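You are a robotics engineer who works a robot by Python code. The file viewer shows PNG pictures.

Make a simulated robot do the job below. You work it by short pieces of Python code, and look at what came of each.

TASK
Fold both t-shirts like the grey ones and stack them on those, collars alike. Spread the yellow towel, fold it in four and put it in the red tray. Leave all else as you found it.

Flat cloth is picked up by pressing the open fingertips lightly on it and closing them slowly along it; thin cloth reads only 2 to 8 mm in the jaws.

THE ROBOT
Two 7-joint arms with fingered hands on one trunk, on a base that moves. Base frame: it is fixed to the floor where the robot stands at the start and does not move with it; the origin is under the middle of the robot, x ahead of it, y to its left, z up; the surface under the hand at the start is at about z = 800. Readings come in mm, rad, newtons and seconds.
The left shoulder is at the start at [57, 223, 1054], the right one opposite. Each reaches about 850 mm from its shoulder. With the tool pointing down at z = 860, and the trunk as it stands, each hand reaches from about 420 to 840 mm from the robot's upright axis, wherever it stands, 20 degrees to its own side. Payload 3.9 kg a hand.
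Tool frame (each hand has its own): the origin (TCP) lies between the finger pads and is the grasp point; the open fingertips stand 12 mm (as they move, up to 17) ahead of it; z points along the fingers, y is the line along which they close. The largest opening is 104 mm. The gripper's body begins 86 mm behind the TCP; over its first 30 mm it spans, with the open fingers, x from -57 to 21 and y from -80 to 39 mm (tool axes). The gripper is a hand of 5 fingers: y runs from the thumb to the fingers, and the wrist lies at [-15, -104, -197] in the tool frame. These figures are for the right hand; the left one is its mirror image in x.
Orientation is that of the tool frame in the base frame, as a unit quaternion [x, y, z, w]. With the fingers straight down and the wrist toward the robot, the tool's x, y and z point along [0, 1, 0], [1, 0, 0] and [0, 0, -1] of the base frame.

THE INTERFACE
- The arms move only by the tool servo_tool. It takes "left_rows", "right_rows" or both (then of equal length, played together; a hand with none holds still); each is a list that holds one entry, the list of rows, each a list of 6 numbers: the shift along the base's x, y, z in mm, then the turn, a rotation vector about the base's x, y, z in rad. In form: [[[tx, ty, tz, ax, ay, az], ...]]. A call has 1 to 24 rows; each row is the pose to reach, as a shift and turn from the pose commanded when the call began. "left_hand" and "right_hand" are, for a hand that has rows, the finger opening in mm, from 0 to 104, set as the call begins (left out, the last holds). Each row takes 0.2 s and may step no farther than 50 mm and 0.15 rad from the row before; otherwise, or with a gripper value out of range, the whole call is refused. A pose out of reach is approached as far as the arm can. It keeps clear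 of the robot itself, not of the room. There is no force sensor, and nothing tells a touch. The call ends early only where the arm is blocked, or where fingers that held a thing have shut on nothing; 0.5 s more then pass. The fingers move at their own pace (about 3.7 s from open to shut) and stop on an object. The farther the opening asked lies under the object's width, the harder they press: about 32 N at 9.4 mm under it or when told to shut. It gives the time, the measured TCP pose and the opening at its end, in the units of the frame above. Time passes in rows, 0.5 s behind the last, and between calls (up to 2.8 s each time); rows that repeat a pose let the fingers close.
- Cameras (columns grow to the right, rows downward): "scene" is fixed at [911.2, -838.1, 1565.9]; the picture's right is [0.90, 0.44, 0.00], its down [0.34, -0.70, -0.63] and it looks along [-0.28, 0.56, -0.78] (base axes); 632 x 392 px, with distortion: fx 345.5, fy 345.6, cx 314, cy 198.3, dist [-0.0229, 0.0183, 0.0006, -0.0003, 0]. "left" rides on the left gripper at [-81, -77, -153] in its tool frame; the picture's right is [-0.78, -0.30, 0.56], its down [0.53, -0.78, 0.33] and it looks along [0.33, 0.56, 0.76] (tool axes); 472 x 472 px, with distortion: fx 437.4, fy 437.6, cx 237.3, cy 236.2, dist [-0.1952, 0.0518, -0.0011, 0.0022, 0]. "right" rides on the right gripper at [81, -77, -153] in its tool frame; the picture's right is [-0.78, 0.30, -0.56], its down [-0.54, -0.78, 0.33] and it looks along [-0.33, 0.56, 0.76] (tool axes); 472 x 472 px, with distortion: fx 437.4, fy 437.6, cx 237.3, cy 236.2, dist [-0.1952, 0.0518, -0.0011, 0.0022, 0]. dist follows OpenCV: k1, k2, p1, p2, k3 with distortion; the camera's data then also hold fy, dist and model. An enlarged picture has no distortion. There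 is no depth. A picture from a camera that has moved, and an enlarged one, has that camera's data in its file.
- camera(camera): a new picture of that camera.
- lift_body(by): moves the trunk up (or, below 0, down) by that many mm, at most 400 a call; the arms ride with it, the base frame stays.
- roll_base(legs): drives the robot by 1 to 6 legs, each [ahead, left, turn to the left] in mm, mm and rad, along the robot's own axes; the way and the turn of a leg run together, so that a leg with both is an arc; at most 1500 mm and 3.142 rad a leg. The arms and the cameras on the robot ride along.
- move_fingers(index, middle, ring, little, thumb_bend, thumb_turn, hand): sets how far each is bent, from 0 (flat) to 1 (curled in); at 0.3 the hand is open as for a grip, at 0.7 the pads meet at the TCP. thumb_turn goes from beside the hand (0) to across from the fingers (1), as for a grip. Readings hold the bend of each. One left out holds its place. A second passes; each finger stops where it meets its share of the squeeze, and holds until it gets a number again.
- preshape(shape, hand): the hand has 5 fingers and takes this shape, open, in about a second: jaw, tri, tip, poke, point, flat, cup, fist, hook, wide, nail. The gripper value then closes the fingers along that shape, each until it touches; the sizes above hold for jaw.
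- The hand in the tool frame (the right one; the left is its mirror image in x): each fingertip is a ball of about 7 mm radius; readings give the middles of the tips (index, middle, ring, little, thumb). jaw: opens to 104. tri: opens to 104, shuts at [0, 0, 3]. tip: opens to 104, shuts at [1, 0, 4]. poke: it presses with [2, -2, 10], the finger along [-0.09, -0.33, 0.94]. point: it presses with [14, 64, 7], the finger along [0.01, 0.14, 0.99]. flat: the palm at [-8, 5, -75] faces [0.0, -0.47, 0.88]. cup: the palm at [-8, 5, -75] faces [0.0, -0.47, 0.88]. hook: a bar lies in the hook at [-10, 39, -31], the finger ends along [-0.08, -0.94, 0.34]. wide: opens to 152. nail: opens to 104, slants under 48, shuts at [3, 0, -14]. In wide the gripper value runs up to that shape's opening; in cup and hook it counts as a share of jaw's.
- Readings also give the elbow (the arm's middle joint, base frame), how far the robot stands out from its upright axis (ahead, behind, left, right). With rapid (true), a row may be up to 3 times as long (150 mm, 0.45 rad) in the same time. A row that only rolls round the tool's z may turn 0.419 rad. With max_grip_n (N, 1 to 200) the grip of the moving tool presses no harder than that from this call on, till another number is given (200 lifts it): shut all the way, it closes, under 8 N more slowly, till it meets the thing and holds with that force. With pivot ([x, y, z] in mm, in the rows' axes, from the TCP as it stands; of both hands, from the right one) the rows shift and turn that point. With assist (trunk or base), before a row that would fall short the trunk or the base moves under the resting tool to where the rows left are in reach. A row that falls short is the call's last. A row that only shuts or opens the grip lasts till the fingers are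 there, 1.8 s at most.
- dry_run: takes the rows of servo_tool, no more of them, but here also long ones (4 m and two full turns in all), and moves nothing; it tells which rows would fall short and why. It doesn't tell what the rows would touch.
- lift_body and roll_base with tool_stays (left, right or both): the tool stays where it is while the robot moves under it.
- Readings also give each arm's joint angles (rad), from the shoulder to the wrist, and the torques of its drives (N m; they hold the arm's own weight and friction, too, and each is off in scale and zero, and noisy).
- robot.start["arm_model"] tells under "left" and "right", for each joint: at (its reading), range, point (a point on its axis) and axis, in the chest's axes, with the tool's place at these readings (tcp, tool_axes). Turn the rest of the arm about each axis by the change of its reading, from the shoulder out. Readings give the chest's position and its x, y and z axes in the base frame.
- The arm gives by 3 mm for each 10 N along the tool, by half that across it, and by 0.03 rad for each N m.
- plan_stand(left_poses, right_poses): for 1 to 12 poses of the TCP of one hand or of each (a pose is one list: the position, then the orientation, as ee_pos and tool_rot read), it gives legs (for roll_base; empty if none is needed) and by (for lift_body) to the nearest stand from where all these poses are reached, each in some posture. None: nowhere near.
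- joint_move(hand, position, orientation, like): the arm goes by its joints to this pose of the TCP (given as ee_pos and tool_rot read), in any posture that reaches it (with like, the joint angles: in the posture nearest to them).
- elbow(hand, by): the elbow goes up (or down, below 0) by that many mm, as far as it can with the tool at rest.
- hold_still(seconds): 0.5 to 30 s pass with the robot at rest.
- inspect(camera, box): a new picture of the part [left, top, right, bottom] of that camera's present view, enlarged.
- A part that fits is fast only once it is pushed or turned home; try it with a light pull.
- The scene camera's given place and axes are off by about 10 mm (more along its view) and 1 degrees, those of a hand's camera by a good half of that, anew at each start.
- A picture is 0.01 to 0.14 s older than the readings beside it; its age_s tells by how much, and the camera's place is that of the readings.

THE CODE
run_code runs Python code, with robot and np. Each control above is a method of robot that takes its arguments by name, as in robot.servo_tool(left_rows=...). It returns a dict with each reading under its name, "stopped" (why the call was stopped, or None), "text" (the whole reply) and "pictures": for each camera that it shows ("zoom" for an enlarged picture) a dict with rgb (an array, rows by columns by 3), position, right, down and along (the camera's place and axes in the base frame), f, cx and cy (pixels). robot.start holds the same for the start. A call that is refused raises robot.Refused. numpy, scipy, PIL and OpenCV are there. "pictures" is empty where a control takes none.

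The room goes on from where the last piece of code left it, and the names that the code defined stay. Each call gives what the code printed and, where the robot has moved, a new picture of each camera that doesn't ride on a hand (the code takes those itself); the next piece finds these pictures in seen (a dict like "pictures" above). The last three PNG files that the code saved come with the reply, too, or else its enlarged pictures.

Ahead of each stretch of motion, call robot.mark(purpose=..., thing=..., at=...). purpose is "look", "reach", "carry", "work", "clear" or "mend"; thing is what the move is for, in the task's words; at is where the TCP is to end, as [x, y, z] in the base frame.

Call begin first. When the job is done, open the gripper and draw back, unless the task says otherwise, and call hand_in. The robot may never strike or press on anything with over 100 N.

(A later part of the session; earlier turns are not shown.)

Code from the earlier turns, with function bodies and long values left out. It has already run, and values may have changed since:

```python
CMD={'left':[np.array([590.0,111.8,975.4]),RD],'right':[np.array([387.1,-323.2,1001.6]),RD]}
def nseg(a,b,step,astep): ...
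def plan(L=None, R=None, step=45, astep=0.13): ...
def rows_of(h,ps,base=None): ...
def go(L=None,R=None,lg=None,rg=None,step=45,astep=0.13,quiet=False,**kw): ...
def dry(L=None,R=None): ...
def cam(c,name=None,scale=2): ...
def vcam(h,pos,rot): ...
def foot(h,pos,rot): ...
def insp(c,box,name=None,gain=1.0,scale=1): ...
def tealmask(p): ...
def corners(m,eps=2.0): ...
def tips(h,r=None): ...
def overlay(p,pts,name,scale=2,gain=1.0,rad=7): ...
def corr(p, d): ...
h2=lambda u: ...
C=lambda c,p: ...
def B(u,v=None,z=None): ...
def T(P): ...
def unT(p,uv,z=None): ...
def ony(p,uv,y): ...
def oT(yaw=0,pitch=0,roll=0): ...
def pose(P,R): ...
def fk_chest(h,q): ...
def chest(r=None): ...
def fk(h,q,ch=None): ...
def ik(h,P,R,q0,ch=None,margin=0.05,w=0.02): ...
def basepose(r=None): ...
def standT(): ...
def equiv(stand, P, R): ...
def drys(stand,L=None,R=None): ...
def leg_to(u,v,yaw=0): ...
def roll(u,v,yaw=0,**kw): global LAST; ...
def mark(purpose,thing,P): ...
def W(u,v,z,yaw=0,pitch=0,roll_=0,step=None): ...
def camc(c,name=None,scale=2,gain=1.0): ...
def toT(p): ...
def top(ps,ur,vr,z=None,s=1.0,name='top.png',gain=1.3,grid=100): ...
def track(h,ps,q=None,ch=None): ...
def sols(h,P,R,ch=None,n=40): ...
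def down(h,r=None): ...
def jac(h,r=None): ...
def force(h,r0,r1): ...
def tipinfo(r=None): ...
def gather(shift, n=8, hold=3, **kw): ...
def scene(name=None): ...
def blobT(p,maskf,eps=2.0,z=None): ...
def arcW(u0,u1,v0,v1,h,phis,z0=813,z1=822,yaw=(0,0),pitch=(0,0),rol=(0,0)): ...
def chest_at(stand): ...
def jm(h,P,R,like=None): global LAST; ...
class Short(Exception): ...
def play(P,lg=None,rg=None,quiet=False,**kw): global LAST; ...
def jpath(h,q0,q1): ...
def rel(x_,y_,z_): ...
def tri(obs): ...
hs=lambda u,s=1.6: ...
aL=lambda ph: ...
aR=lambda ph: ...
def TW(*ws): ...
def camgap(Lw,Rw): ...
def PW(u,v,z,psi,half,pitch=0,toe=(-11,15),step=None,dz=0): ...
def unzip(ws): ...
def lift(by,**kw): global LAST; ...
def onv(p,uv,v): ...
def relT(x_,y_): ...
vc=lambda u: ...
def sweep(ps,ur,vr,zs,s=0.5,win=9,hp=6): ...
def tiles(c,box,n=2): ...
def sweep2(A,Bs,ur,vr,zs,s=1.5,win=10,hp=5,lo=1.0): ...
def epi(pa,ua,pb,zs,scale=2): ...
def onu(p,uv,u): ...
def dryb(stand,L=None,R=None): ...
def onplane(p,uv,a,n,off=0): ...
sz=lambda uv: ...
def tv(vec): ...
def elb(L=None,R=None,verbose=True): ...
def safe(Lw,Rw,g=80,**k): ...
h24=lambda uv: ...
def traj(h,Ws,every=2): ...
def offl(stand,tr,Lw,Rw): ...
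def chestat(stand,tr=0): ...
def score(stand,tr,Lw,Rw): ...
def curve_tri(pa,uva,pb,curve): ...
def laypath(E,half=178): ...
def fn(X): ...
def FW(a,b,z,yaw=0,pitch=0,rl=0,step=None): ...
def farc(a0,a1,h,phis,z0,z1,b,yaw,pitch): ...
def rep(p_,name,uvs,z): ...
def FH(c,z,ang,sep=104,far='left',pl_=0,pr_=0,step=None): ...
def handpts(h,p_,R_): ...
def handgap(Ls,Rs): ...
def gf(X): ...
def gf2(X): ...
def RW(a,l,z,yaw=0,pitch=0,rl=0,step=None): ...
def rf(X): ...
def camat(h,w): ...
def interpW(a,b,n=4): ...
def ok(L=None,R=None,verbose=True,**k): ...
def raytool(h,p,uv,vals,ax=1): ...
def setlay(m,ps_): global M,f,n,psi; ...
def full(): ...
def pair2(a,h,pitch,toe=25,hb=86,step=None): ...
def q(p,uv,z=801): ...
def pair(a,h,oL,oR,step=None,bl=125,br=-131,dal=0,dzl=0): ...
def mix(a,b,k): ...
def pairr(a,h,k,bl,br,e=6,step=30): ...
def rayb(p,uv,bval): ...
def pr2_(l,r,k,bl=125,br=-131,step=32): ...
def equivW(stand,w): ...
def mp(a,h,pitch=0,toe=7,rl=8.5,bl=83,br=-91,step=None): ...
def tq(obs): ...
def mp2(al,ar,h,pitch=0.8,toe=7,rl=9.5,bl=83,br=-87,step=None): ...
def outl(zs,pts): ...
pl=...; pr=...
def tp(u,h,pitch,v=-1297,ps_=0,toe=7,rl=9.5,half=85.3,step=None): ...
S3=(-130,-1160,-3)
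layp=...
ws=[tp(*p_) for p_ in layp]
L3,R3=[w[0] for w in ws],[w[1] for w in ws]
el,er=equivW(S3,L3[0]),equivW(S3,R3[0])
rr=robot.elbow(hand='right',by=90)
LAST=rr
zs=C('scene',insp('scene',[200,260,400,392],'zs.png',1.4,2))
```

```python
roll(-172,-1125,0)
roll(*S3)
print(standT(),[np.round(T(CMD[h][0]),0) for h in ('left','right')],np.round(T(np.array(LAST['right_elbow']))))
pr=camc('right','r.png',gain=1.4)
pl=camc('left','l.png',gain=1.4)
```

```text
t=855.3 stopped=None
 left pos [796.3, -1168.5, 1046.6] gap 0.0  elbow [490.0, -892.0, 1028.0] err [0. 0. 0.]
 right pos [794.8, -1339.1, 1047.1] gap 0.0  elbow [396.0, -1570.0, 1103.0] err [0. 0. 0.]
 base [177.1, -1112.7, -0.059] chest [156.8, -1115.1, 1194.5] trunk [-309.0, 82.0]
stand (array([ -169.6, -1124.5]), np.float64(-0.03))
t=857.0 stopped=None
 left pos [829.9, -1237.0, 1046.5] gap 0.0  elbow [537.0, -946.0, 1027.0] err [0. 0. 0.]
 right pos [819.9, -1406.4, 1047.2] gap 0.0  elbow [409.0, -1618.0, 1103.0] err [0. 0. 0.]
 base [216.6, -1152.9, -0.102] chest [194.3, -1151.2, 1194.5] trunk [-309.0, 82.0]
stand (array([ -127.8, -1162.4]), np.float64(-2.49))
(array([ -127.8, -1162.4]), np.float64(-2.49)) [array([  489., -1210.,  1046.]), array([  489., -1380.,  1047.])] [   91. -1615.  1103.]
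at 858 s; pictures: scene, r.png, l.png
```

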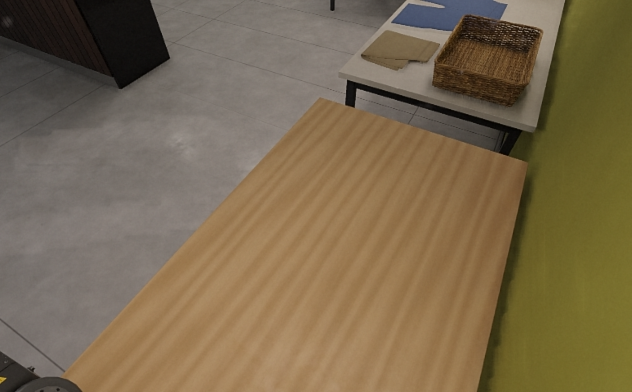

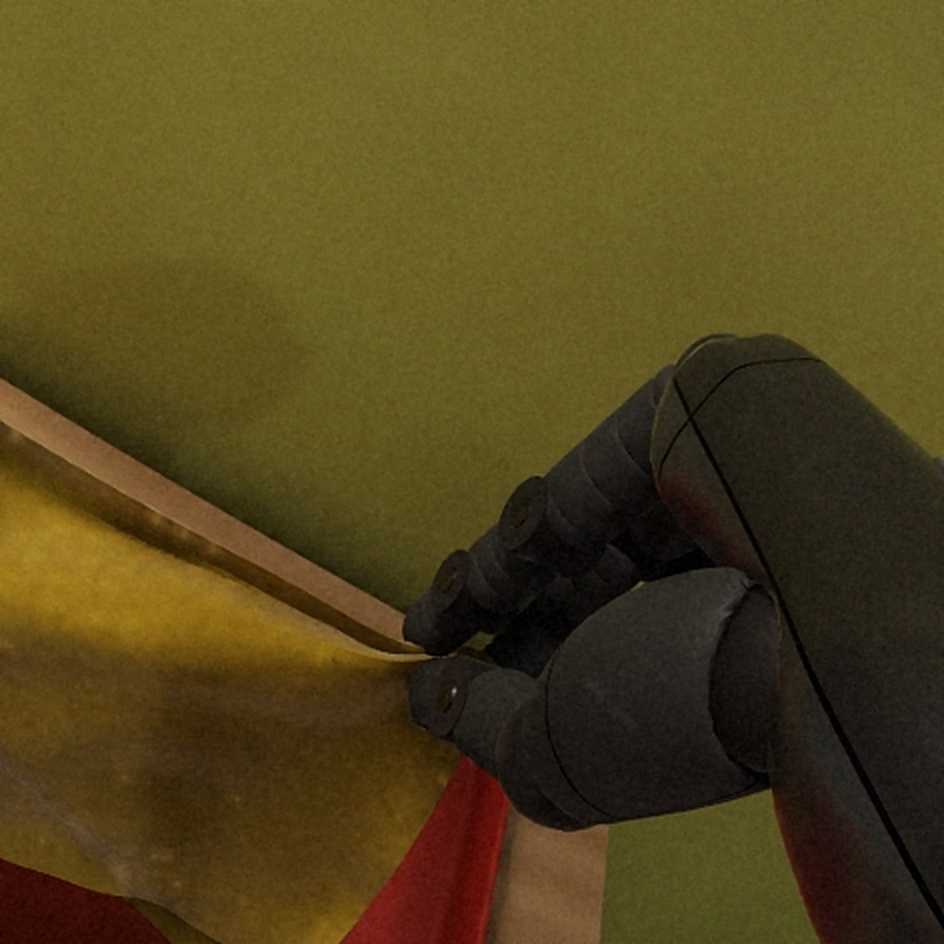

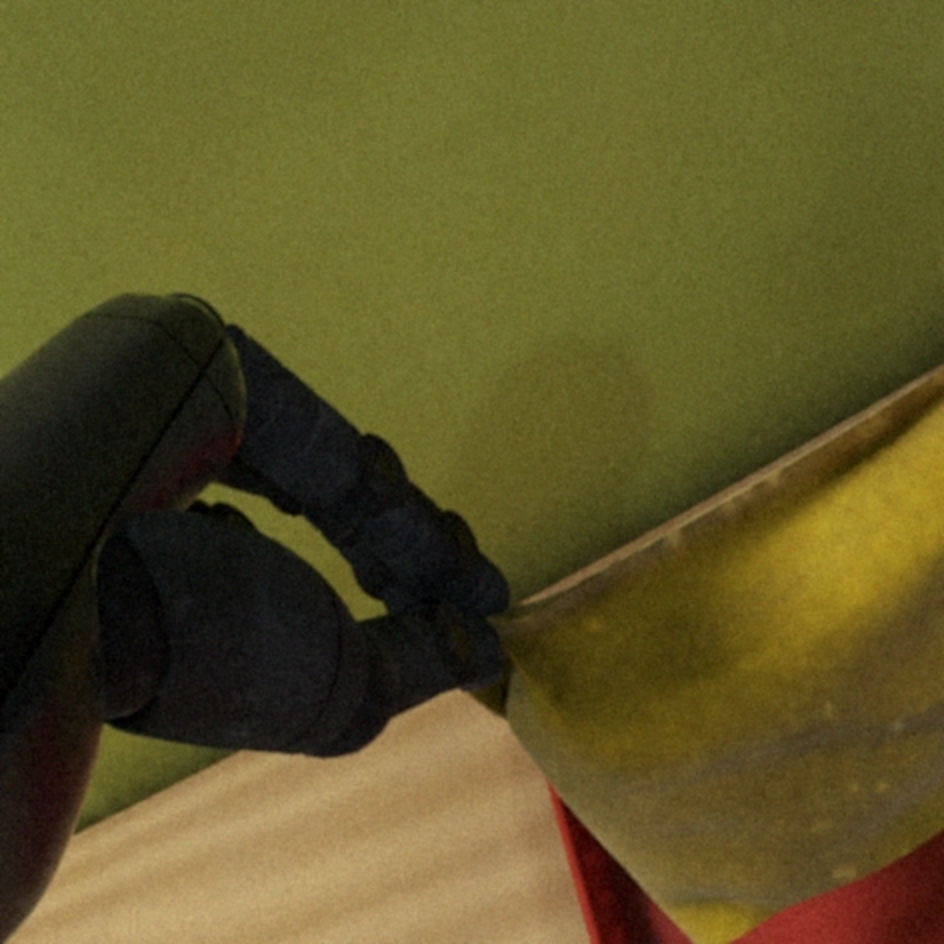

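```python
def qt(p,uv,z): return np.round(unT(p,h2(uv),z).ravel()[:2],1).tolist()
print('left rim',qt(pl,(548,782),841),qt(pl,(590,940),841))
print('right rim',qt(pr,(508,805),841),qt(pr,(485,940),841))
print('table back',qt(pr,(0,378),799),qt(pr,(400,610),799),qt(pl,(80,832),799),qt(pl,(700,502),799),'right end',qt(pr,(607,830),799),qt(pr,(601,940),799))
print('near hem by L', [ (z,qt(pl,(705,944),z),qt(pl,(944,830),z)) for z in (895,905,920)])
```

```text
left rim [593.0, -1155.5] [513.5, -1154.8]
right rim [620.0, -1493.8] [545.2, -1494.8]
table back [751.1, -1125.8] [752.1, -1415.8] [754.5, -772.1] [757.5, -1283.9] right end [669.1, -1580.9] [597.2, -1583.0]
near hem by L [(895, [469.8, -1208.1], [469.1, -1288.8]), (905, [465.5, -1210.0], [464.9, -1287.7]), (920, [459.1, -1212.8], [458.5, -1286.1])]
at 858 s; pictures: none, as the robot has not moved
```

```python
VC=-1310
layp=[(590,222,32),(666,168,38)]
rest=[(655,140,38),(622,124,36),(575,98,33),(530,62,28),(495,28,24),(480,34,22),(470,130,20)]
ws=[tp(*p_,v=VC,step=25) for p_ in layp]; w2=[tp(*p_,v=VC,step=25) for p_ in rest]
L3,R3=[w[0] for w in ws],[w[1] for w in ws]
print(ok(L3+[w[0] for w in w2],R3+[w[1] for w in w2]), elb(L3+[w[0] for w in w2],R3+[w[1] for w in w2],verbose=False))
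if safe(L3,R3,g=70):
    go(L=L3,R=R3,step=25)
    pr=camc('right','r.png',gain=1.6)
    pl=camc('left','l.png',gain=1.6)
```

```text
True {'left': (945, 970, array([ 0.81,  0.08, -0.82,  1.53, -0.  , -1.21,  0.91])), 'right': (986, 1030, array([ 0.82,  0.76, -0.81,  1.67,  0.62, -0.84,  0.69]))}
t=863.7 stopped=None
 left pos [1005.0, -1261.5, 971.1] gap 0.0  elbow [552.0, -1035.0, 1102.0] err [-0.4  0.   0.1]
 right pos [995.1, -1431.4, 971.1] gap 0.0  elbow [490.0, -1504.0, 1087.0] err [-0.3  0.5  0.1]
 base [216.5, -1152.7, -0.102] chest [195.2, -1150.5, 1194.5] trunk [-309.0, 82.0]
at 864 s; pictures: scene, r.png, l.png
```

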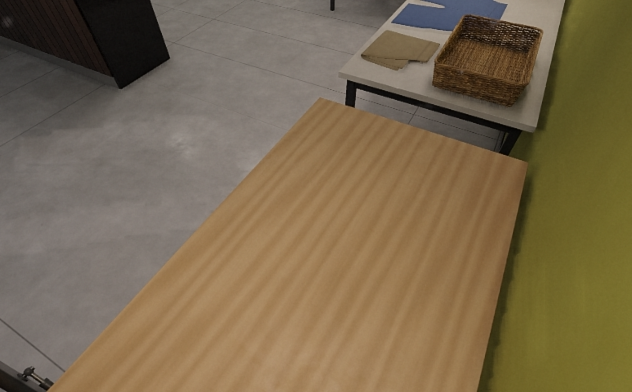

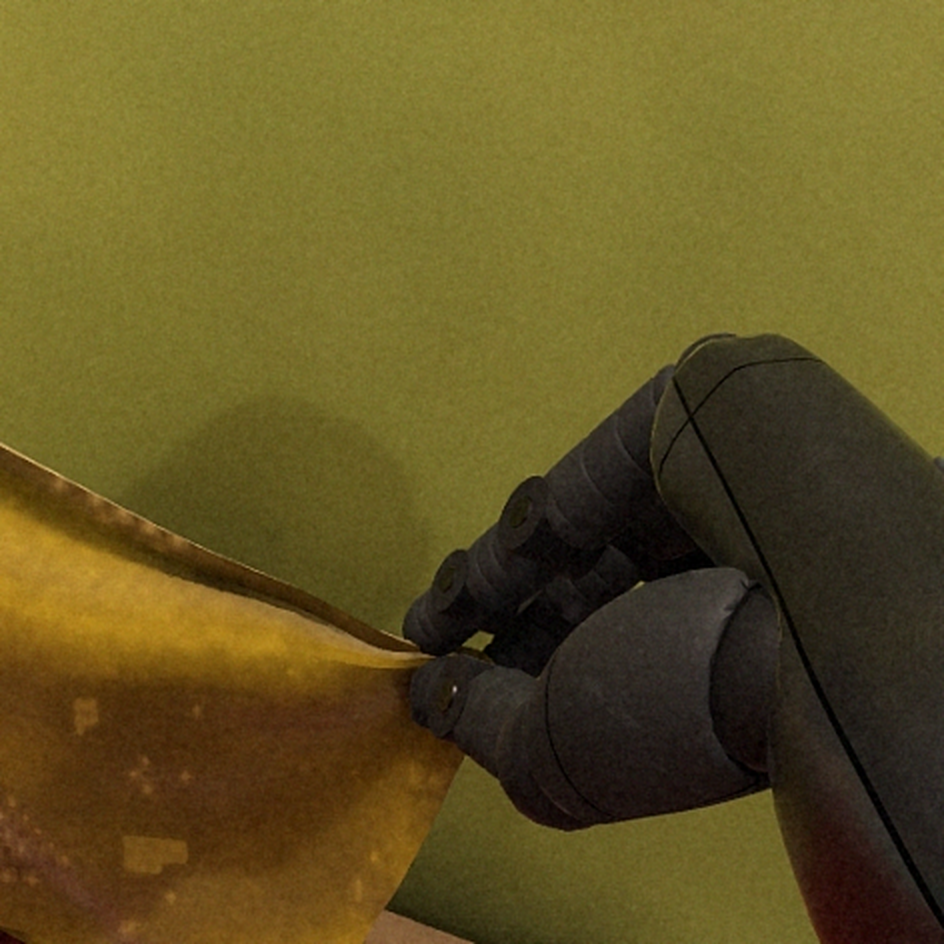

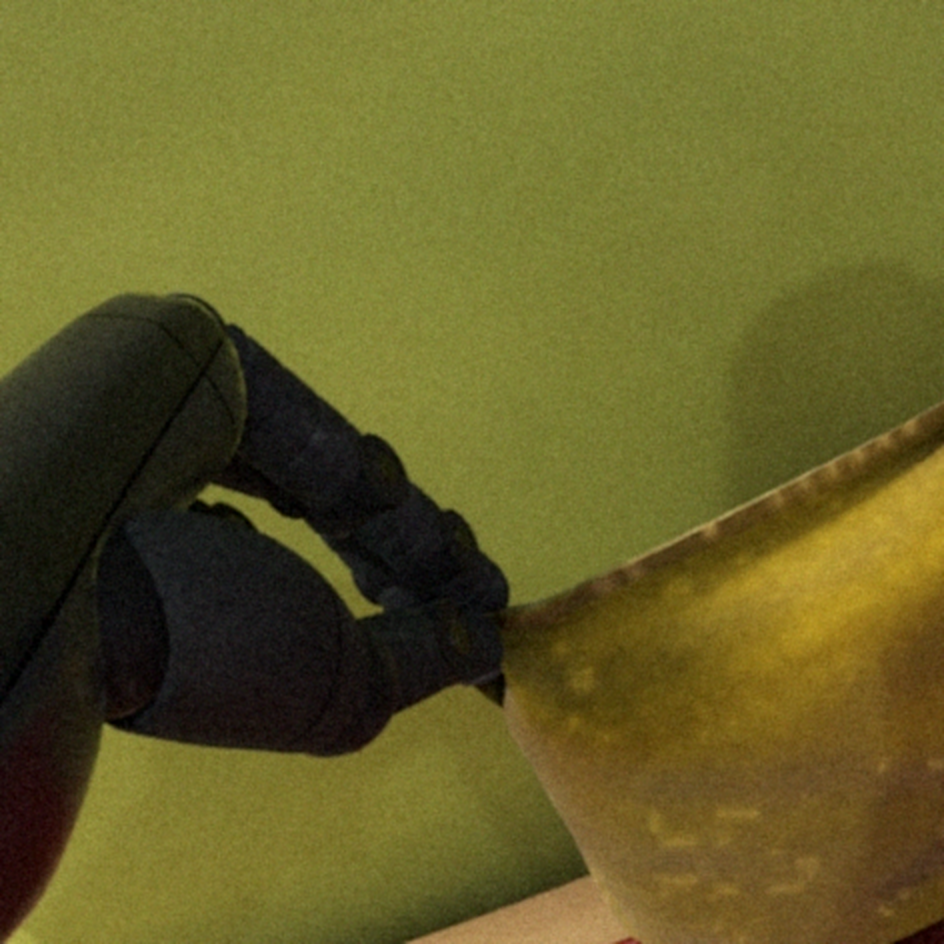

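```python
layp=[(660,144,37),(628,128,33),(588,108,27),(555,86,21)]
ws=[tp(*p_,v=VC,step=28) for p_ in layp]
L3,R3=[w[0] for w in ws],[w[1] for w in ws]
if safe(L3,R3,g=70):
    go(L=L3,R=R3,step=28)
    pr=camc('right','r.png',gain=1.8)
    pl=camc('left','l.png',gain=1.8)
    print(np.round(T(np.array(LAST['right_elbow']))))
```

```text
t=865.9 stopped=None
 left pos [893.3, -1254.0, 889.5] gap 0.0  elbow [552.0, -941.0, 1056.0] err [-1.3  1.1  0.5]
 right pos [882.7, -1423.9, 889.0] gap 0.0  elbow [427.0, -1567.0, 1043.0] err [-1.9  1.5  0. ]
 base [216.5, -1152.7, -0.102] chest [194.1, -1150.4, 1195.0] trunk [-309.0, 82.0]
[  106. -1563.  1043.]
at 866 s; pictures: scene, r.png, l.png
```

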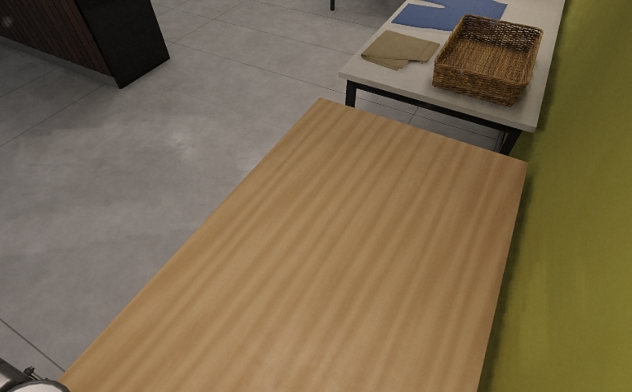

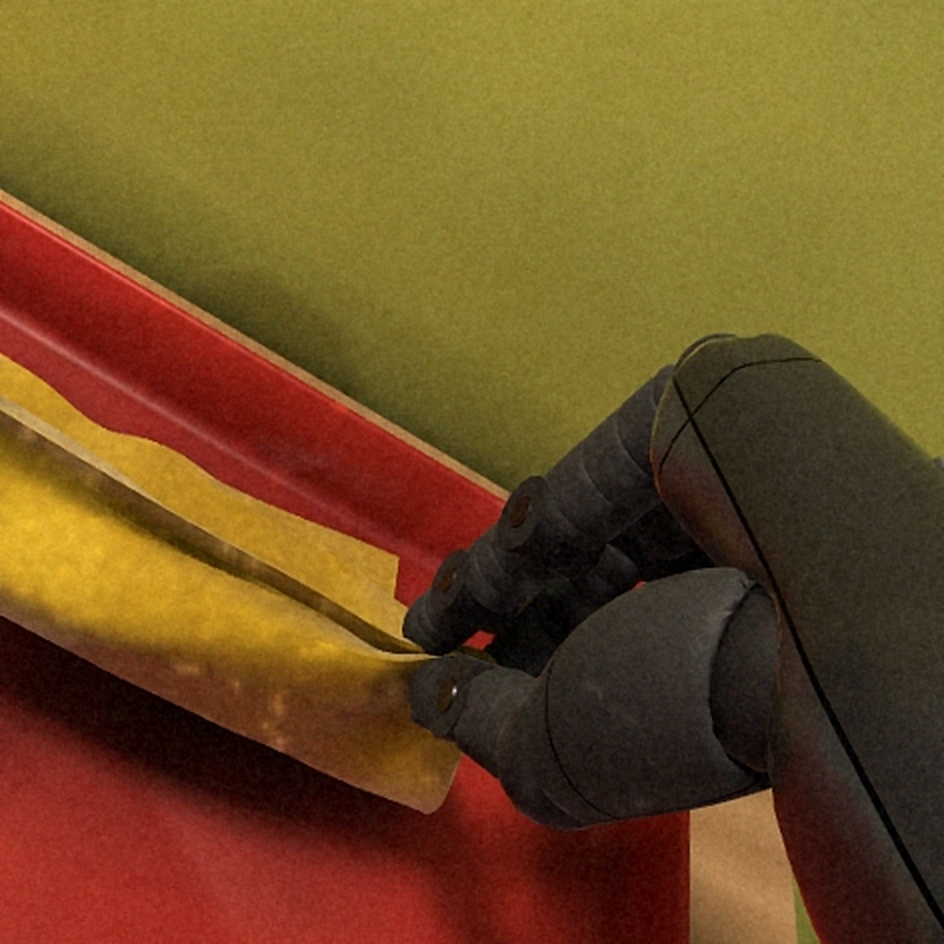

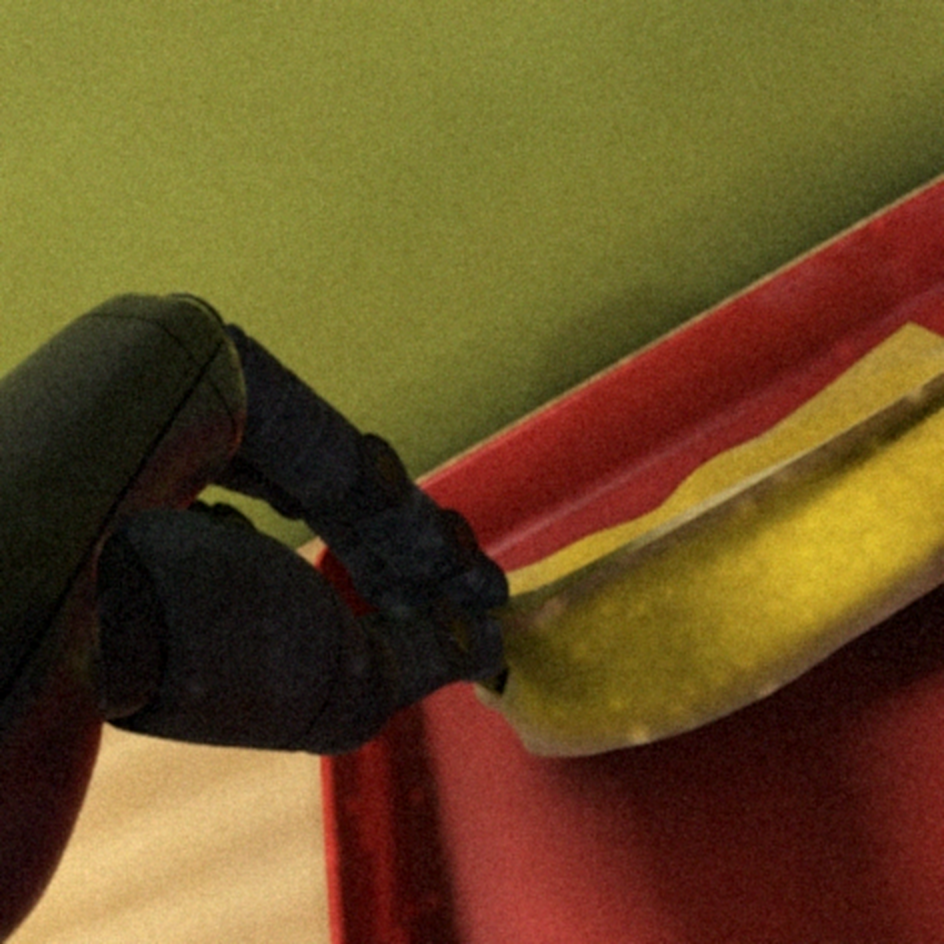

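```python
zr=C('right',insp('right',[100,200,260,420],'zr.png',2.2,2))
print('far rim',qt(pr,(0,200),841),qt(pr,(500,500),841),qt(pl,(430,485),841),qt(pl,(940,182),841))
print('floor junction',qt(pr,(0,312),806),qt(pr,(330,510),806),qt(pl,(520,540),806),qt(pl,(900,300),806))
for z in (808,815): print(z,'hem',[qt(pr,uv,z) for uv in [(398,556),(250,495),(130,433),(0,355)]],[qt(pl,uv,z) for uv in [(910,322),(700,465),(510,572)]])
r=tri([(pr,h2((398,556))),(pl,h2((910,322)))]); print(r)
for z in (810,825,840): print(z,'lower silhouette',[qt(pr,uv,z) for uv in [(432,813),(200,716),(0,612)]],[qt(pl,uv,z) for uv in [(535,752),(700,728),(944,578)]])
```

```text
far rim [682.5, -1193.7] [680.3, -1409.5] [679.3, -1207.8] [684.7, -1422.2]
floor junction [669.8, -1211.6] [668.4, -1357.5] [669.6, -1224.7] [681.9, -1393.6]
808 hem [[662.6, -1387.7], [651.3, -1329.7], [647.6, -1282.3], [647.5, -1227.5]] [[665.3, -1387.4], [654.6, -1295.1], [654.0, -1217.8]]
815 hem [[654.5, -1386.4], [643.6, -1330.3], [640.0, -1284.5], [639.9, -1231.5]] [[656.8, -1383.4], [646.4, -1294.3], [645.9, -1219.7]]
(array([  665.7, -1388. ,   806.5]), [0.9, 0.9])
810 lower silhouette [[566.6, -1425.1], [559.6, -1352.0], [556.6, -1290.2]] [[575.6, -1209.0], [557.4, -1255.4], [562.1, -1332.1]]
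825 lower silhouette [[556.0, -1419.7], [549.5, -1351.8], [546.8, -1294.4]] [[563.9, -1213.7], [547.1, -1256.6], [551.4, -1327.6]]
840 lower silhouette [[545.4, -1414.2], [539.4, -1351.5], [536.9, -1298.5]] [[552.2, -1218.3], [536.7, -1257.9], [540.7, -1323.1]]
at 866 s; pictures: zr.png
```

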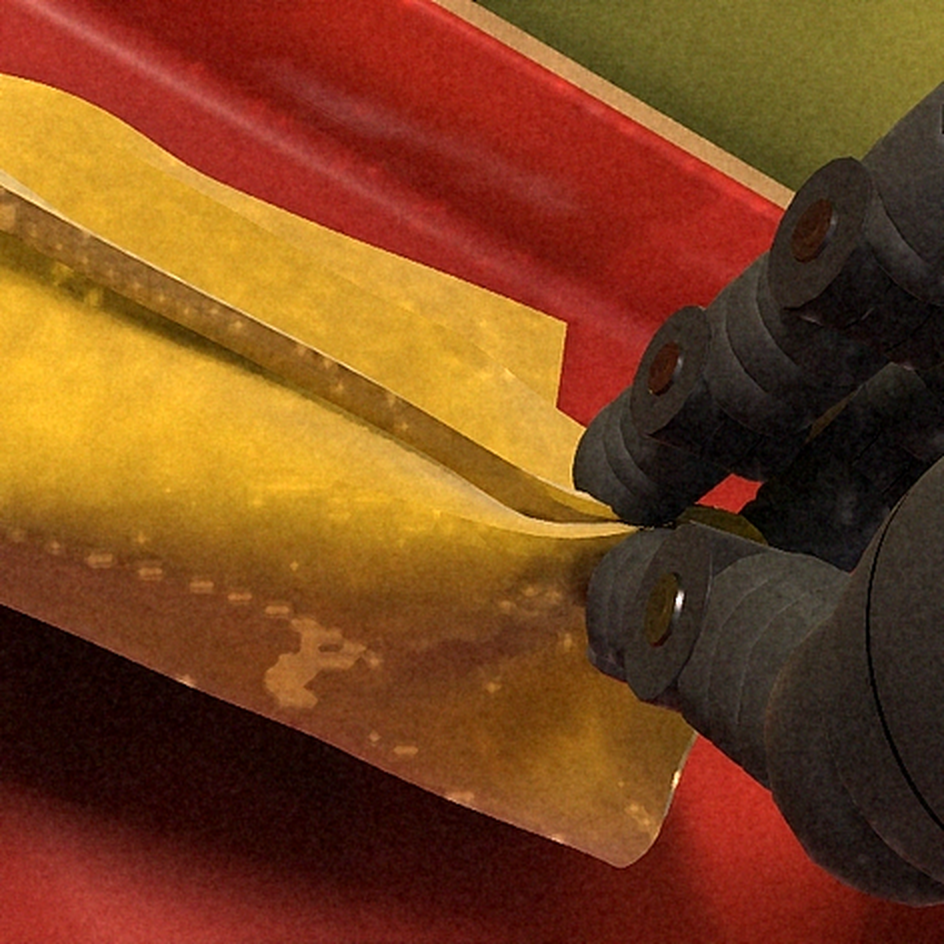

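```python
layp=[(522,62,17),(494,40,13),(478,27,10)]
ws=[tp(*p_,v=VC,step=22) for p_ in layp]
L3,R3=[w[0] for w in ws],[w[1] for w in ws]
print(camgap(L3,R3),elb(L3,R3,verbose=False))
if safe(L3,R3,g=70):
    go(L=L3,R=R3,step=22)
    tipinfo()
    pr=camc('right','r.png',gain=1.8)
    pl=camc('left','l.png',gain=1.8)
    print(np.round(T(np.array(LAST['right_elbow']))))
```

```text
[81, 82, 82] {'left': (1031, 1031, array([ 1.06,  0.18, -1.34,  1.23,  0.35, -0.96,  1.24])), 'right': (1033, 1033, array([ 0.9 ,  0.69, -1.05,  1.37,  0.78, -0.7 ,  0.61]))}
t=867.3 stopped=None
 left pos [816.4, -1249.5, 831.3] gap 0.0  elbow [540.0, -917.0, 1032.0] err [-1.3  1.1  1.3]
 right pos [805.7, -1418.8, 830.9] gap 0.0  elbow [395.0, -1593.0, 1035.1] err [-2.   2.1  0.9]
 base [216.5, -1152.7, -0.102] chest [193.5, -1150.3, 1194.4] trunk [-309.0, 82.0]
left tcp [  476.6 -1223.7   831.3] tips z [822.4 821.5 819.7 828.4 821. ] bend [0.67, 0.72, 0.72, 0.72, 0.7, 1.0] gap 0.0 tq [16.07, 0.09, 4.81, 1.5, -0.52, -0.04, -0.18]
right tcp [  475.8 -1393.4   830.9] tips z [822.  819.3 819.1 829.  819.2] bend [0.69, 0.71, 0.72, 0.72, 0.69, 1.0] gap 0.0 tq [15.05, 4.06, 5.65, 1.9, -0.33, 0.28, -0.19]
[   76. -1591.  1035.]
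at 868 s; pictures: scene, r.png, l.png
```

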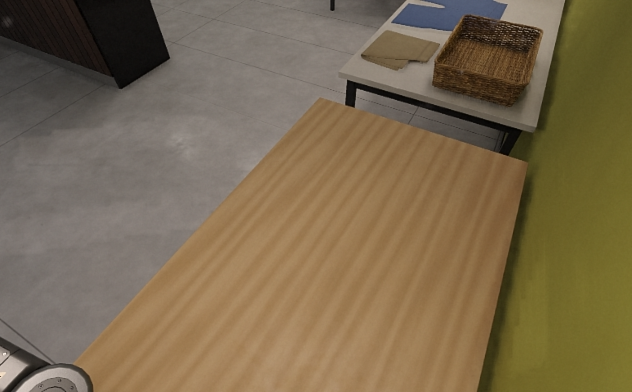

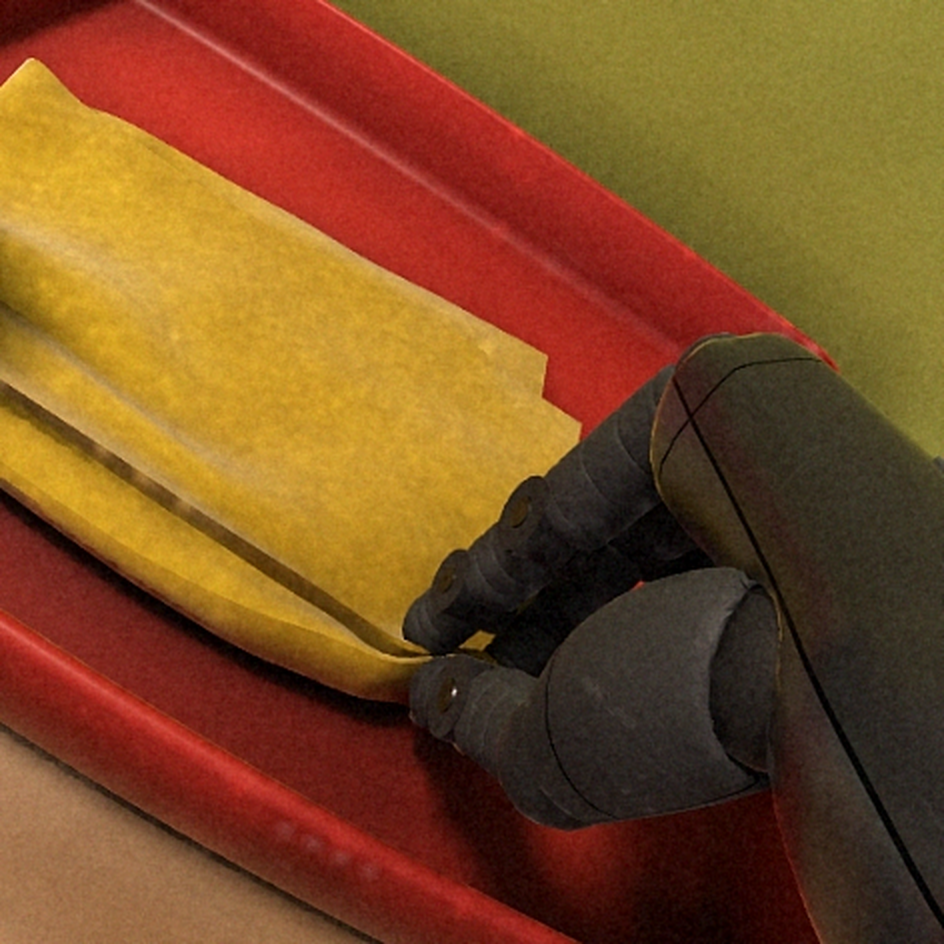

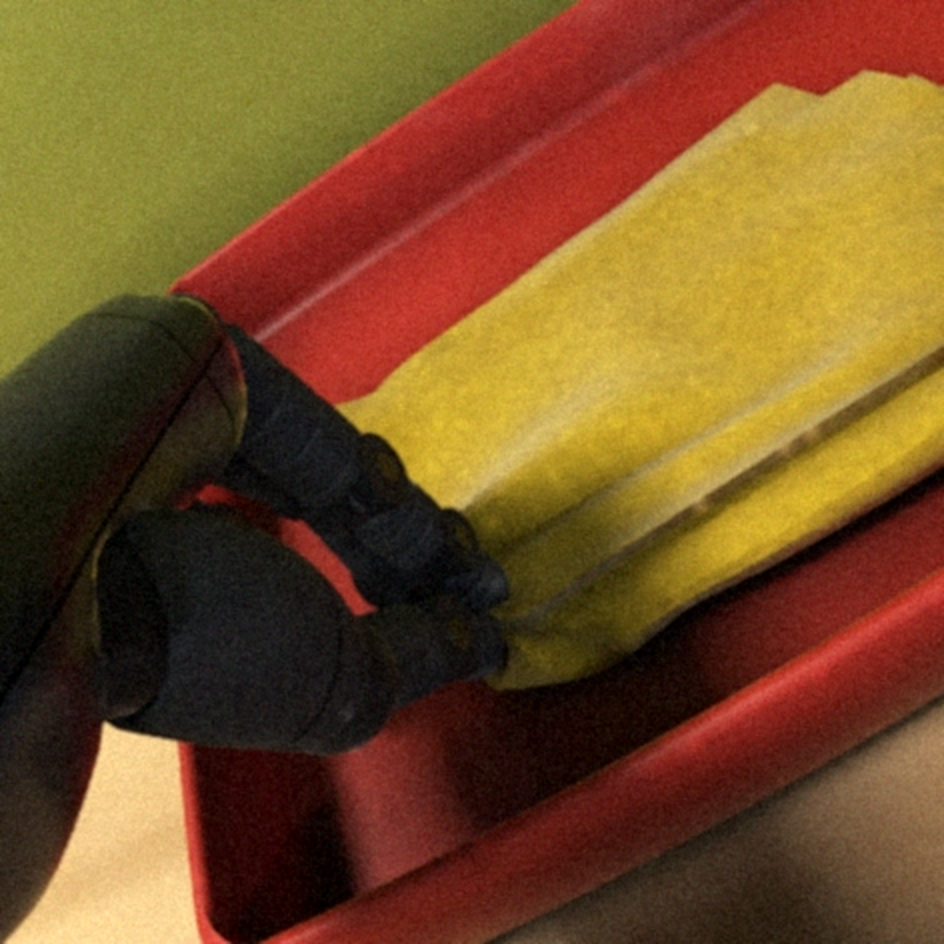

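```python
zl=C('left',insp('left',[350,10,472,110],'zl.png',1.8,2))
zr=C('right',insp('right',[200,150,320,260],'zr.png',2.0,2))
print('C',tri([(pr,h2((547,355))),(pl,h2((776,84)))]),'B',tri([(pr,h2((581,424))),(pl,h2((864,71)))]))
print('third',qt(pl,(910,76),806),'cr',qt(pr,(33,59),822),qt(pr,(90,108),810))
print('near rim inner',qt(pr,(0,610),841),qt(pr,(580,940),841),qt(pl,(260,940),841),qt(pl,(944,568),841))
for z in (812,822): print(z,'spine',[qt(pr,uv,z) for uv in [(0,490),(200,630),(390,700)]],[qt(pl,uv,z) for uv in [(510,690),(640,648),(944,465)]])
```

```text
C (array([  622.3, -1389.5,   803.9]), [0.6, 0.6]) B (array([  597.8, -1409.6,   806.2]), [1.0, 1.0])
third [584.7, -1417.0] cr [579.0, -1199.0] [588.8, -1216.9]
near rim inner [424.2, -1314.0] [424.8, -1432.8] [427.5, -1169.9] [426.8, -1307.5]
812 spine [[458.4, -1289.6], [456.4, -1342.9], [466.0, -1387.3]] [[467.6, -1225.2], [460.3, -1255.3], [459.5, -1329.6]]
822 spine [[453.2, -1293.0], [451.2, -1343.2], [460.3, -1385.2]] [[461.3, -1228.0], [454.5, -1256.2], [453.8, -1326.1]]
at 868 s; pictures: zl.png, zr.png
```

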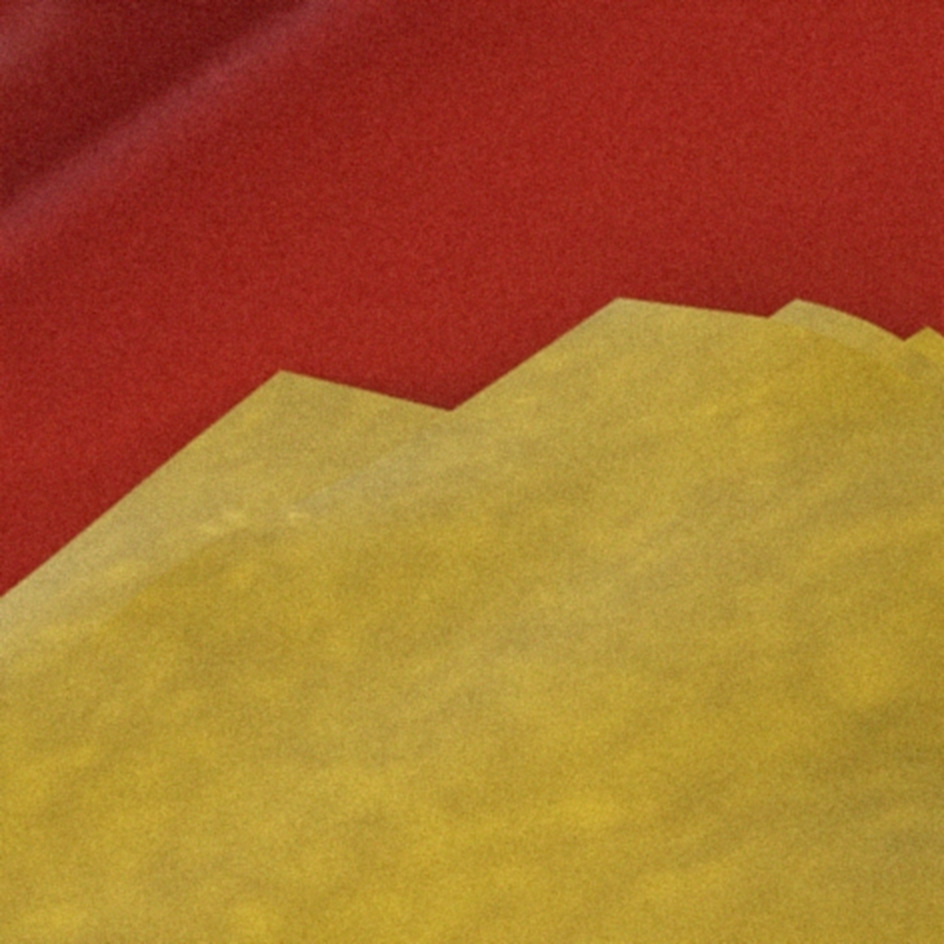

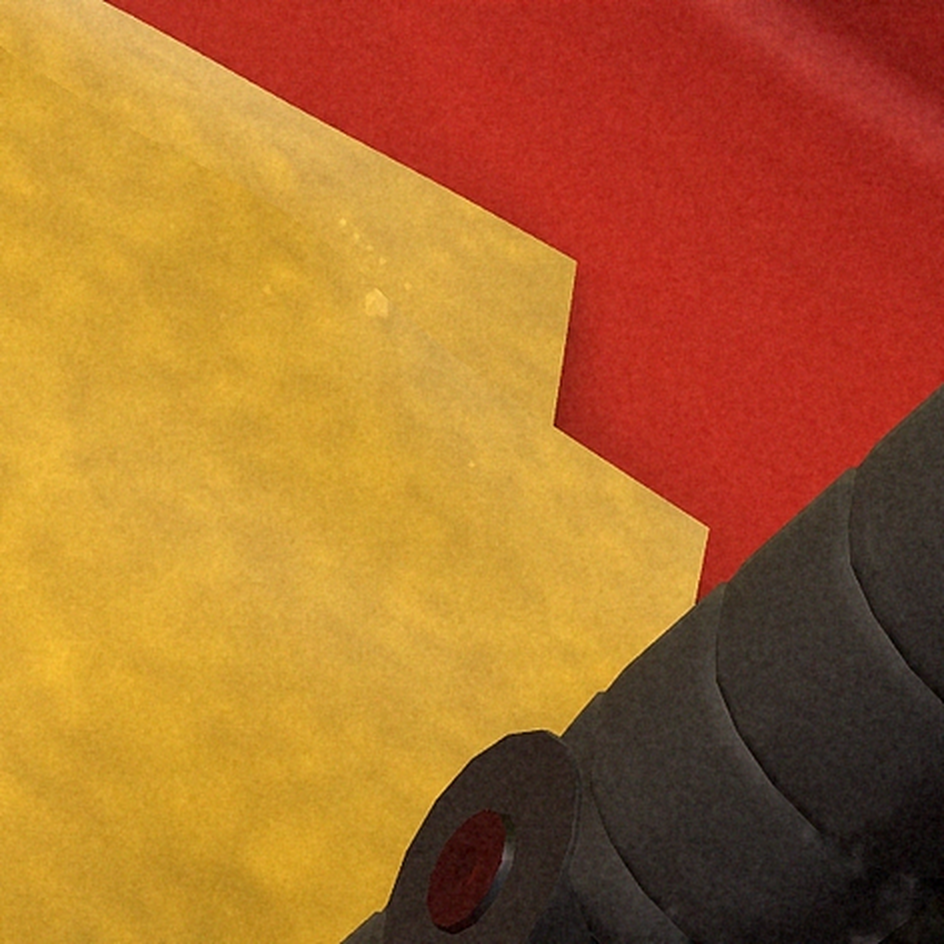

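```python
def tp2(l,r,pitch=4,toe=7,rl=9.5,step=10):
    du=l[0]-r[0]; dz=l[1]-r[1]; half=np.sqrt(170.0**2-du**2-dz**2)/2
    return W(l[0],VC+half,803+l[1],-toe,pitch,-rl,step),W(r[0],VC-half,803+r[1],toe,pitch,rl,step)
ws=[tp2((468,28),(460,30),6),tp2((462,33),(449,41)),tp2((458,38),(437,54))]
L3,R3=[w[0] for w in ws],[w[1] for w in ws]
print(camgap(L3,R3))
if safe(L3,R3,g=70):
    mark('mend','yellow towel',tuple(T(R3[-1][0])))
    go(L=L3,R=R3,step=10)
    tipinfo()
    pr=camc('right','r.png',gain=1.8)
    pl=camc('left','l.png',gain=1.8)
```

```text
[81, 82, 83]
t=869.2 stopped=None
 left pos [796.0, -1250.5, 841.7] gap 0.0  elbow [544.0, -914.0, 1040.0] err [-1.7  0.2  0.7]
 right pos [764.9, -1416.1, 857.2] gap 0.0  elbow [383.0, -1613.0, 1051.0] err [-2.   1.   0.2]
 base [216.5, -1152.7, -0.102] chest [193.7, -1150.4, 1194.3] trunk [-309.0, 82.0]
left tcp [  456.3 -1225.9   841.7] tips z [832.1 831.9 830.1 838.9 831.8] bend [0.67, 0.72, 0.72, 0.72, 0.7, 1.0] gap 0.0 tq [16.7, -0.1, 6.22, 1.52, -0.82, 0.03, -0.07]
right tcp [  435.  -1393.1   857.2] tips z [846.1 845.3 845.5 855.4 846.3] bend [0.69, 0.71, 0.72, 0.72, 0.69, 1.0] gap 0.0 tq [14.46, 4.13, 6.46, 1.43, -0.3, 0.25, -0.17]
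at 869 s; pictures: scene, r.png, l.png
```

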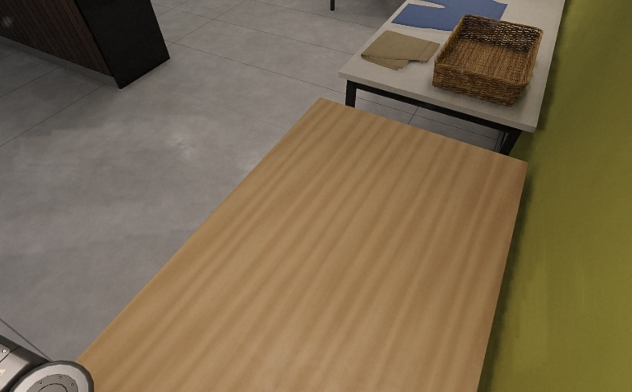

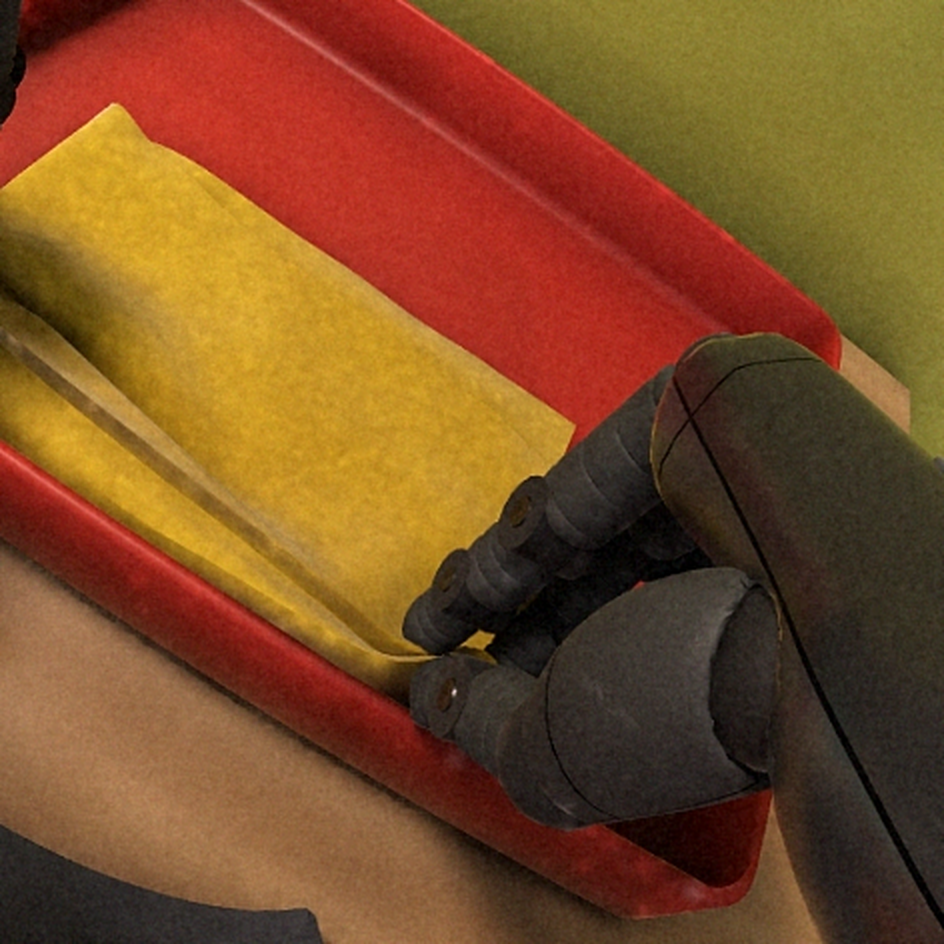

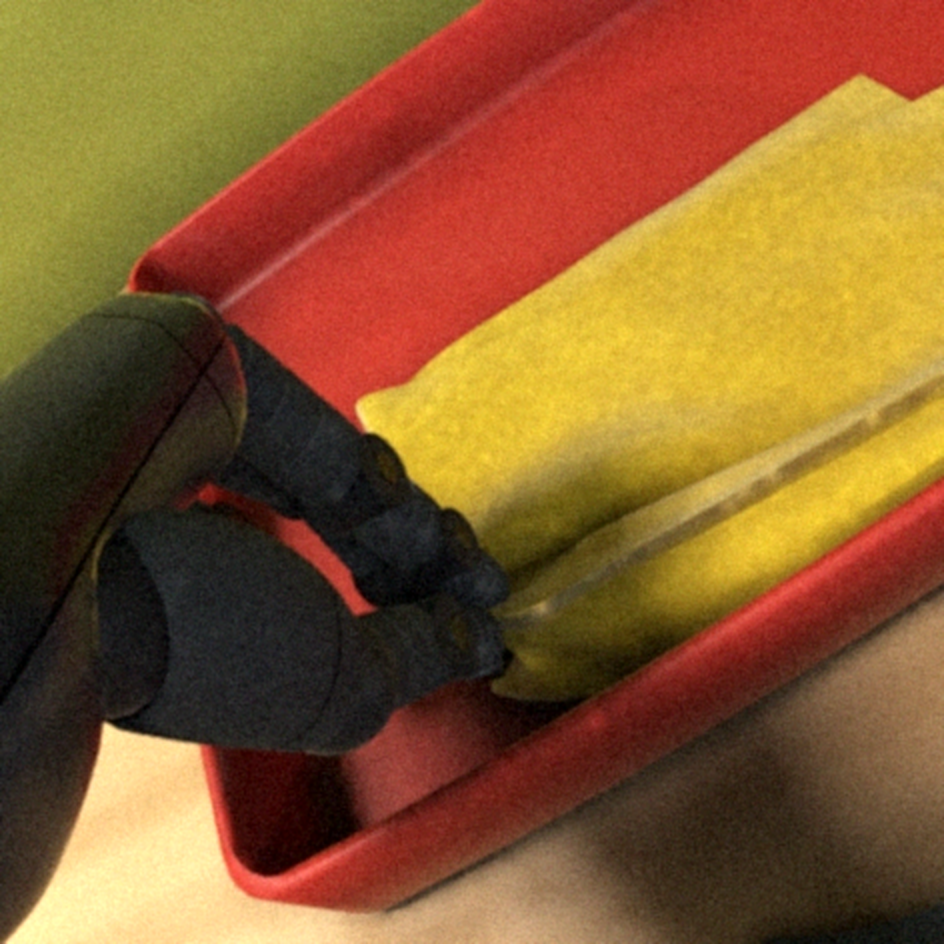

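```python
print('C',tri([(pr,h2((575,425))),(pl,h2((860,75)))]),'cr',tri([(pr,h2((114,104))),(pl,h2((357,403)))]))
print('near rim inner',qt(pr,(0,441),841),qt(pr,(400,702),841),qt(pr,(700,880),841),qt(pl,(290,868),841),qt(pl,(944,478),841))
print('far rim',qt(pr,(410,0),841),qt(pr,(830,318),841),qt(pl,(135,262),841))
print('shoulder',[ (z,qt(pr,(300,610),z),qt(pr,(150,520),z)) for z in (835,845)])
zr=C('right',insp('right',[60,220,260,380],'zr.png',2.0,2))
```

```text
C (array([  570.6, -1411.5,   802.2]), [0.8, 0.8]) cr (array([  549.6, -1220.2,   824.6]), [0.4, 0.4])
near rim inner [423.3, -1282.7] [423.7, -1389.4] [423.0, -1478.7] [426.3, -1171.5] [425.1, -1323.2]
far rim [683.7, -1262.7] [677.1, -1487.4] [678.9, -1160.6]
shoulder [(835, [432.7, -1359.6], [430.9, -1319.2]), (845, [427.9, -1359.0], [426.2, -1320.7])]
at 869 s; pictures: zr.png
```

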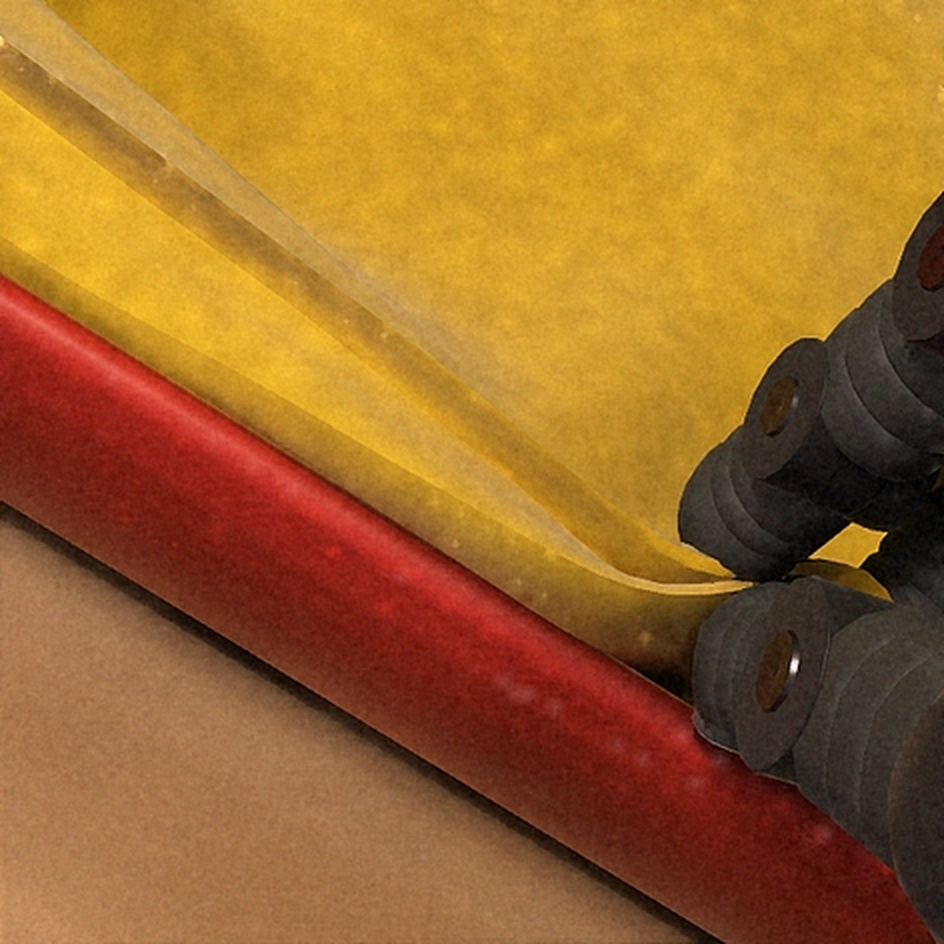

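```python
ws=[tp2((461,33),(445,43),4,step=8),tp2((466,28),(455,31),6,step=8),tp2((476,26),(472,26),10,step=8)]
L3,R3=[w[0] for w in ws],[w[1] for w in ws]
if safe(L3,R3,g=70):
    mark('carry','yellow towel',tuple(T(R3[-1][0])))
    go(L=L3,R=R3,step=8)
    pr=camc('right','r.png',gain=1.8)
    pl=camc('left','l.png',gain=1.8)
```

```text
t=870.9 stopped=None
 left pos [814.0, -1249.9, 829.7] gap 0.0  elbow [538.0, -917.0, 1030.0] err [-1.7  0.9  0.7]
 right pos [799.9, -1418.2, 829.6] gap 0.0  elbow [391.0, -1596.0, 1035.0] err [-1.9  2.   0.6]
 base [216.5, -1152.7, -0.102] chest [193.5, -1150.4, 1195.0] trunk [-309.0, 82.0]
at 871 s; pictures: scene, r.png, l.png
```

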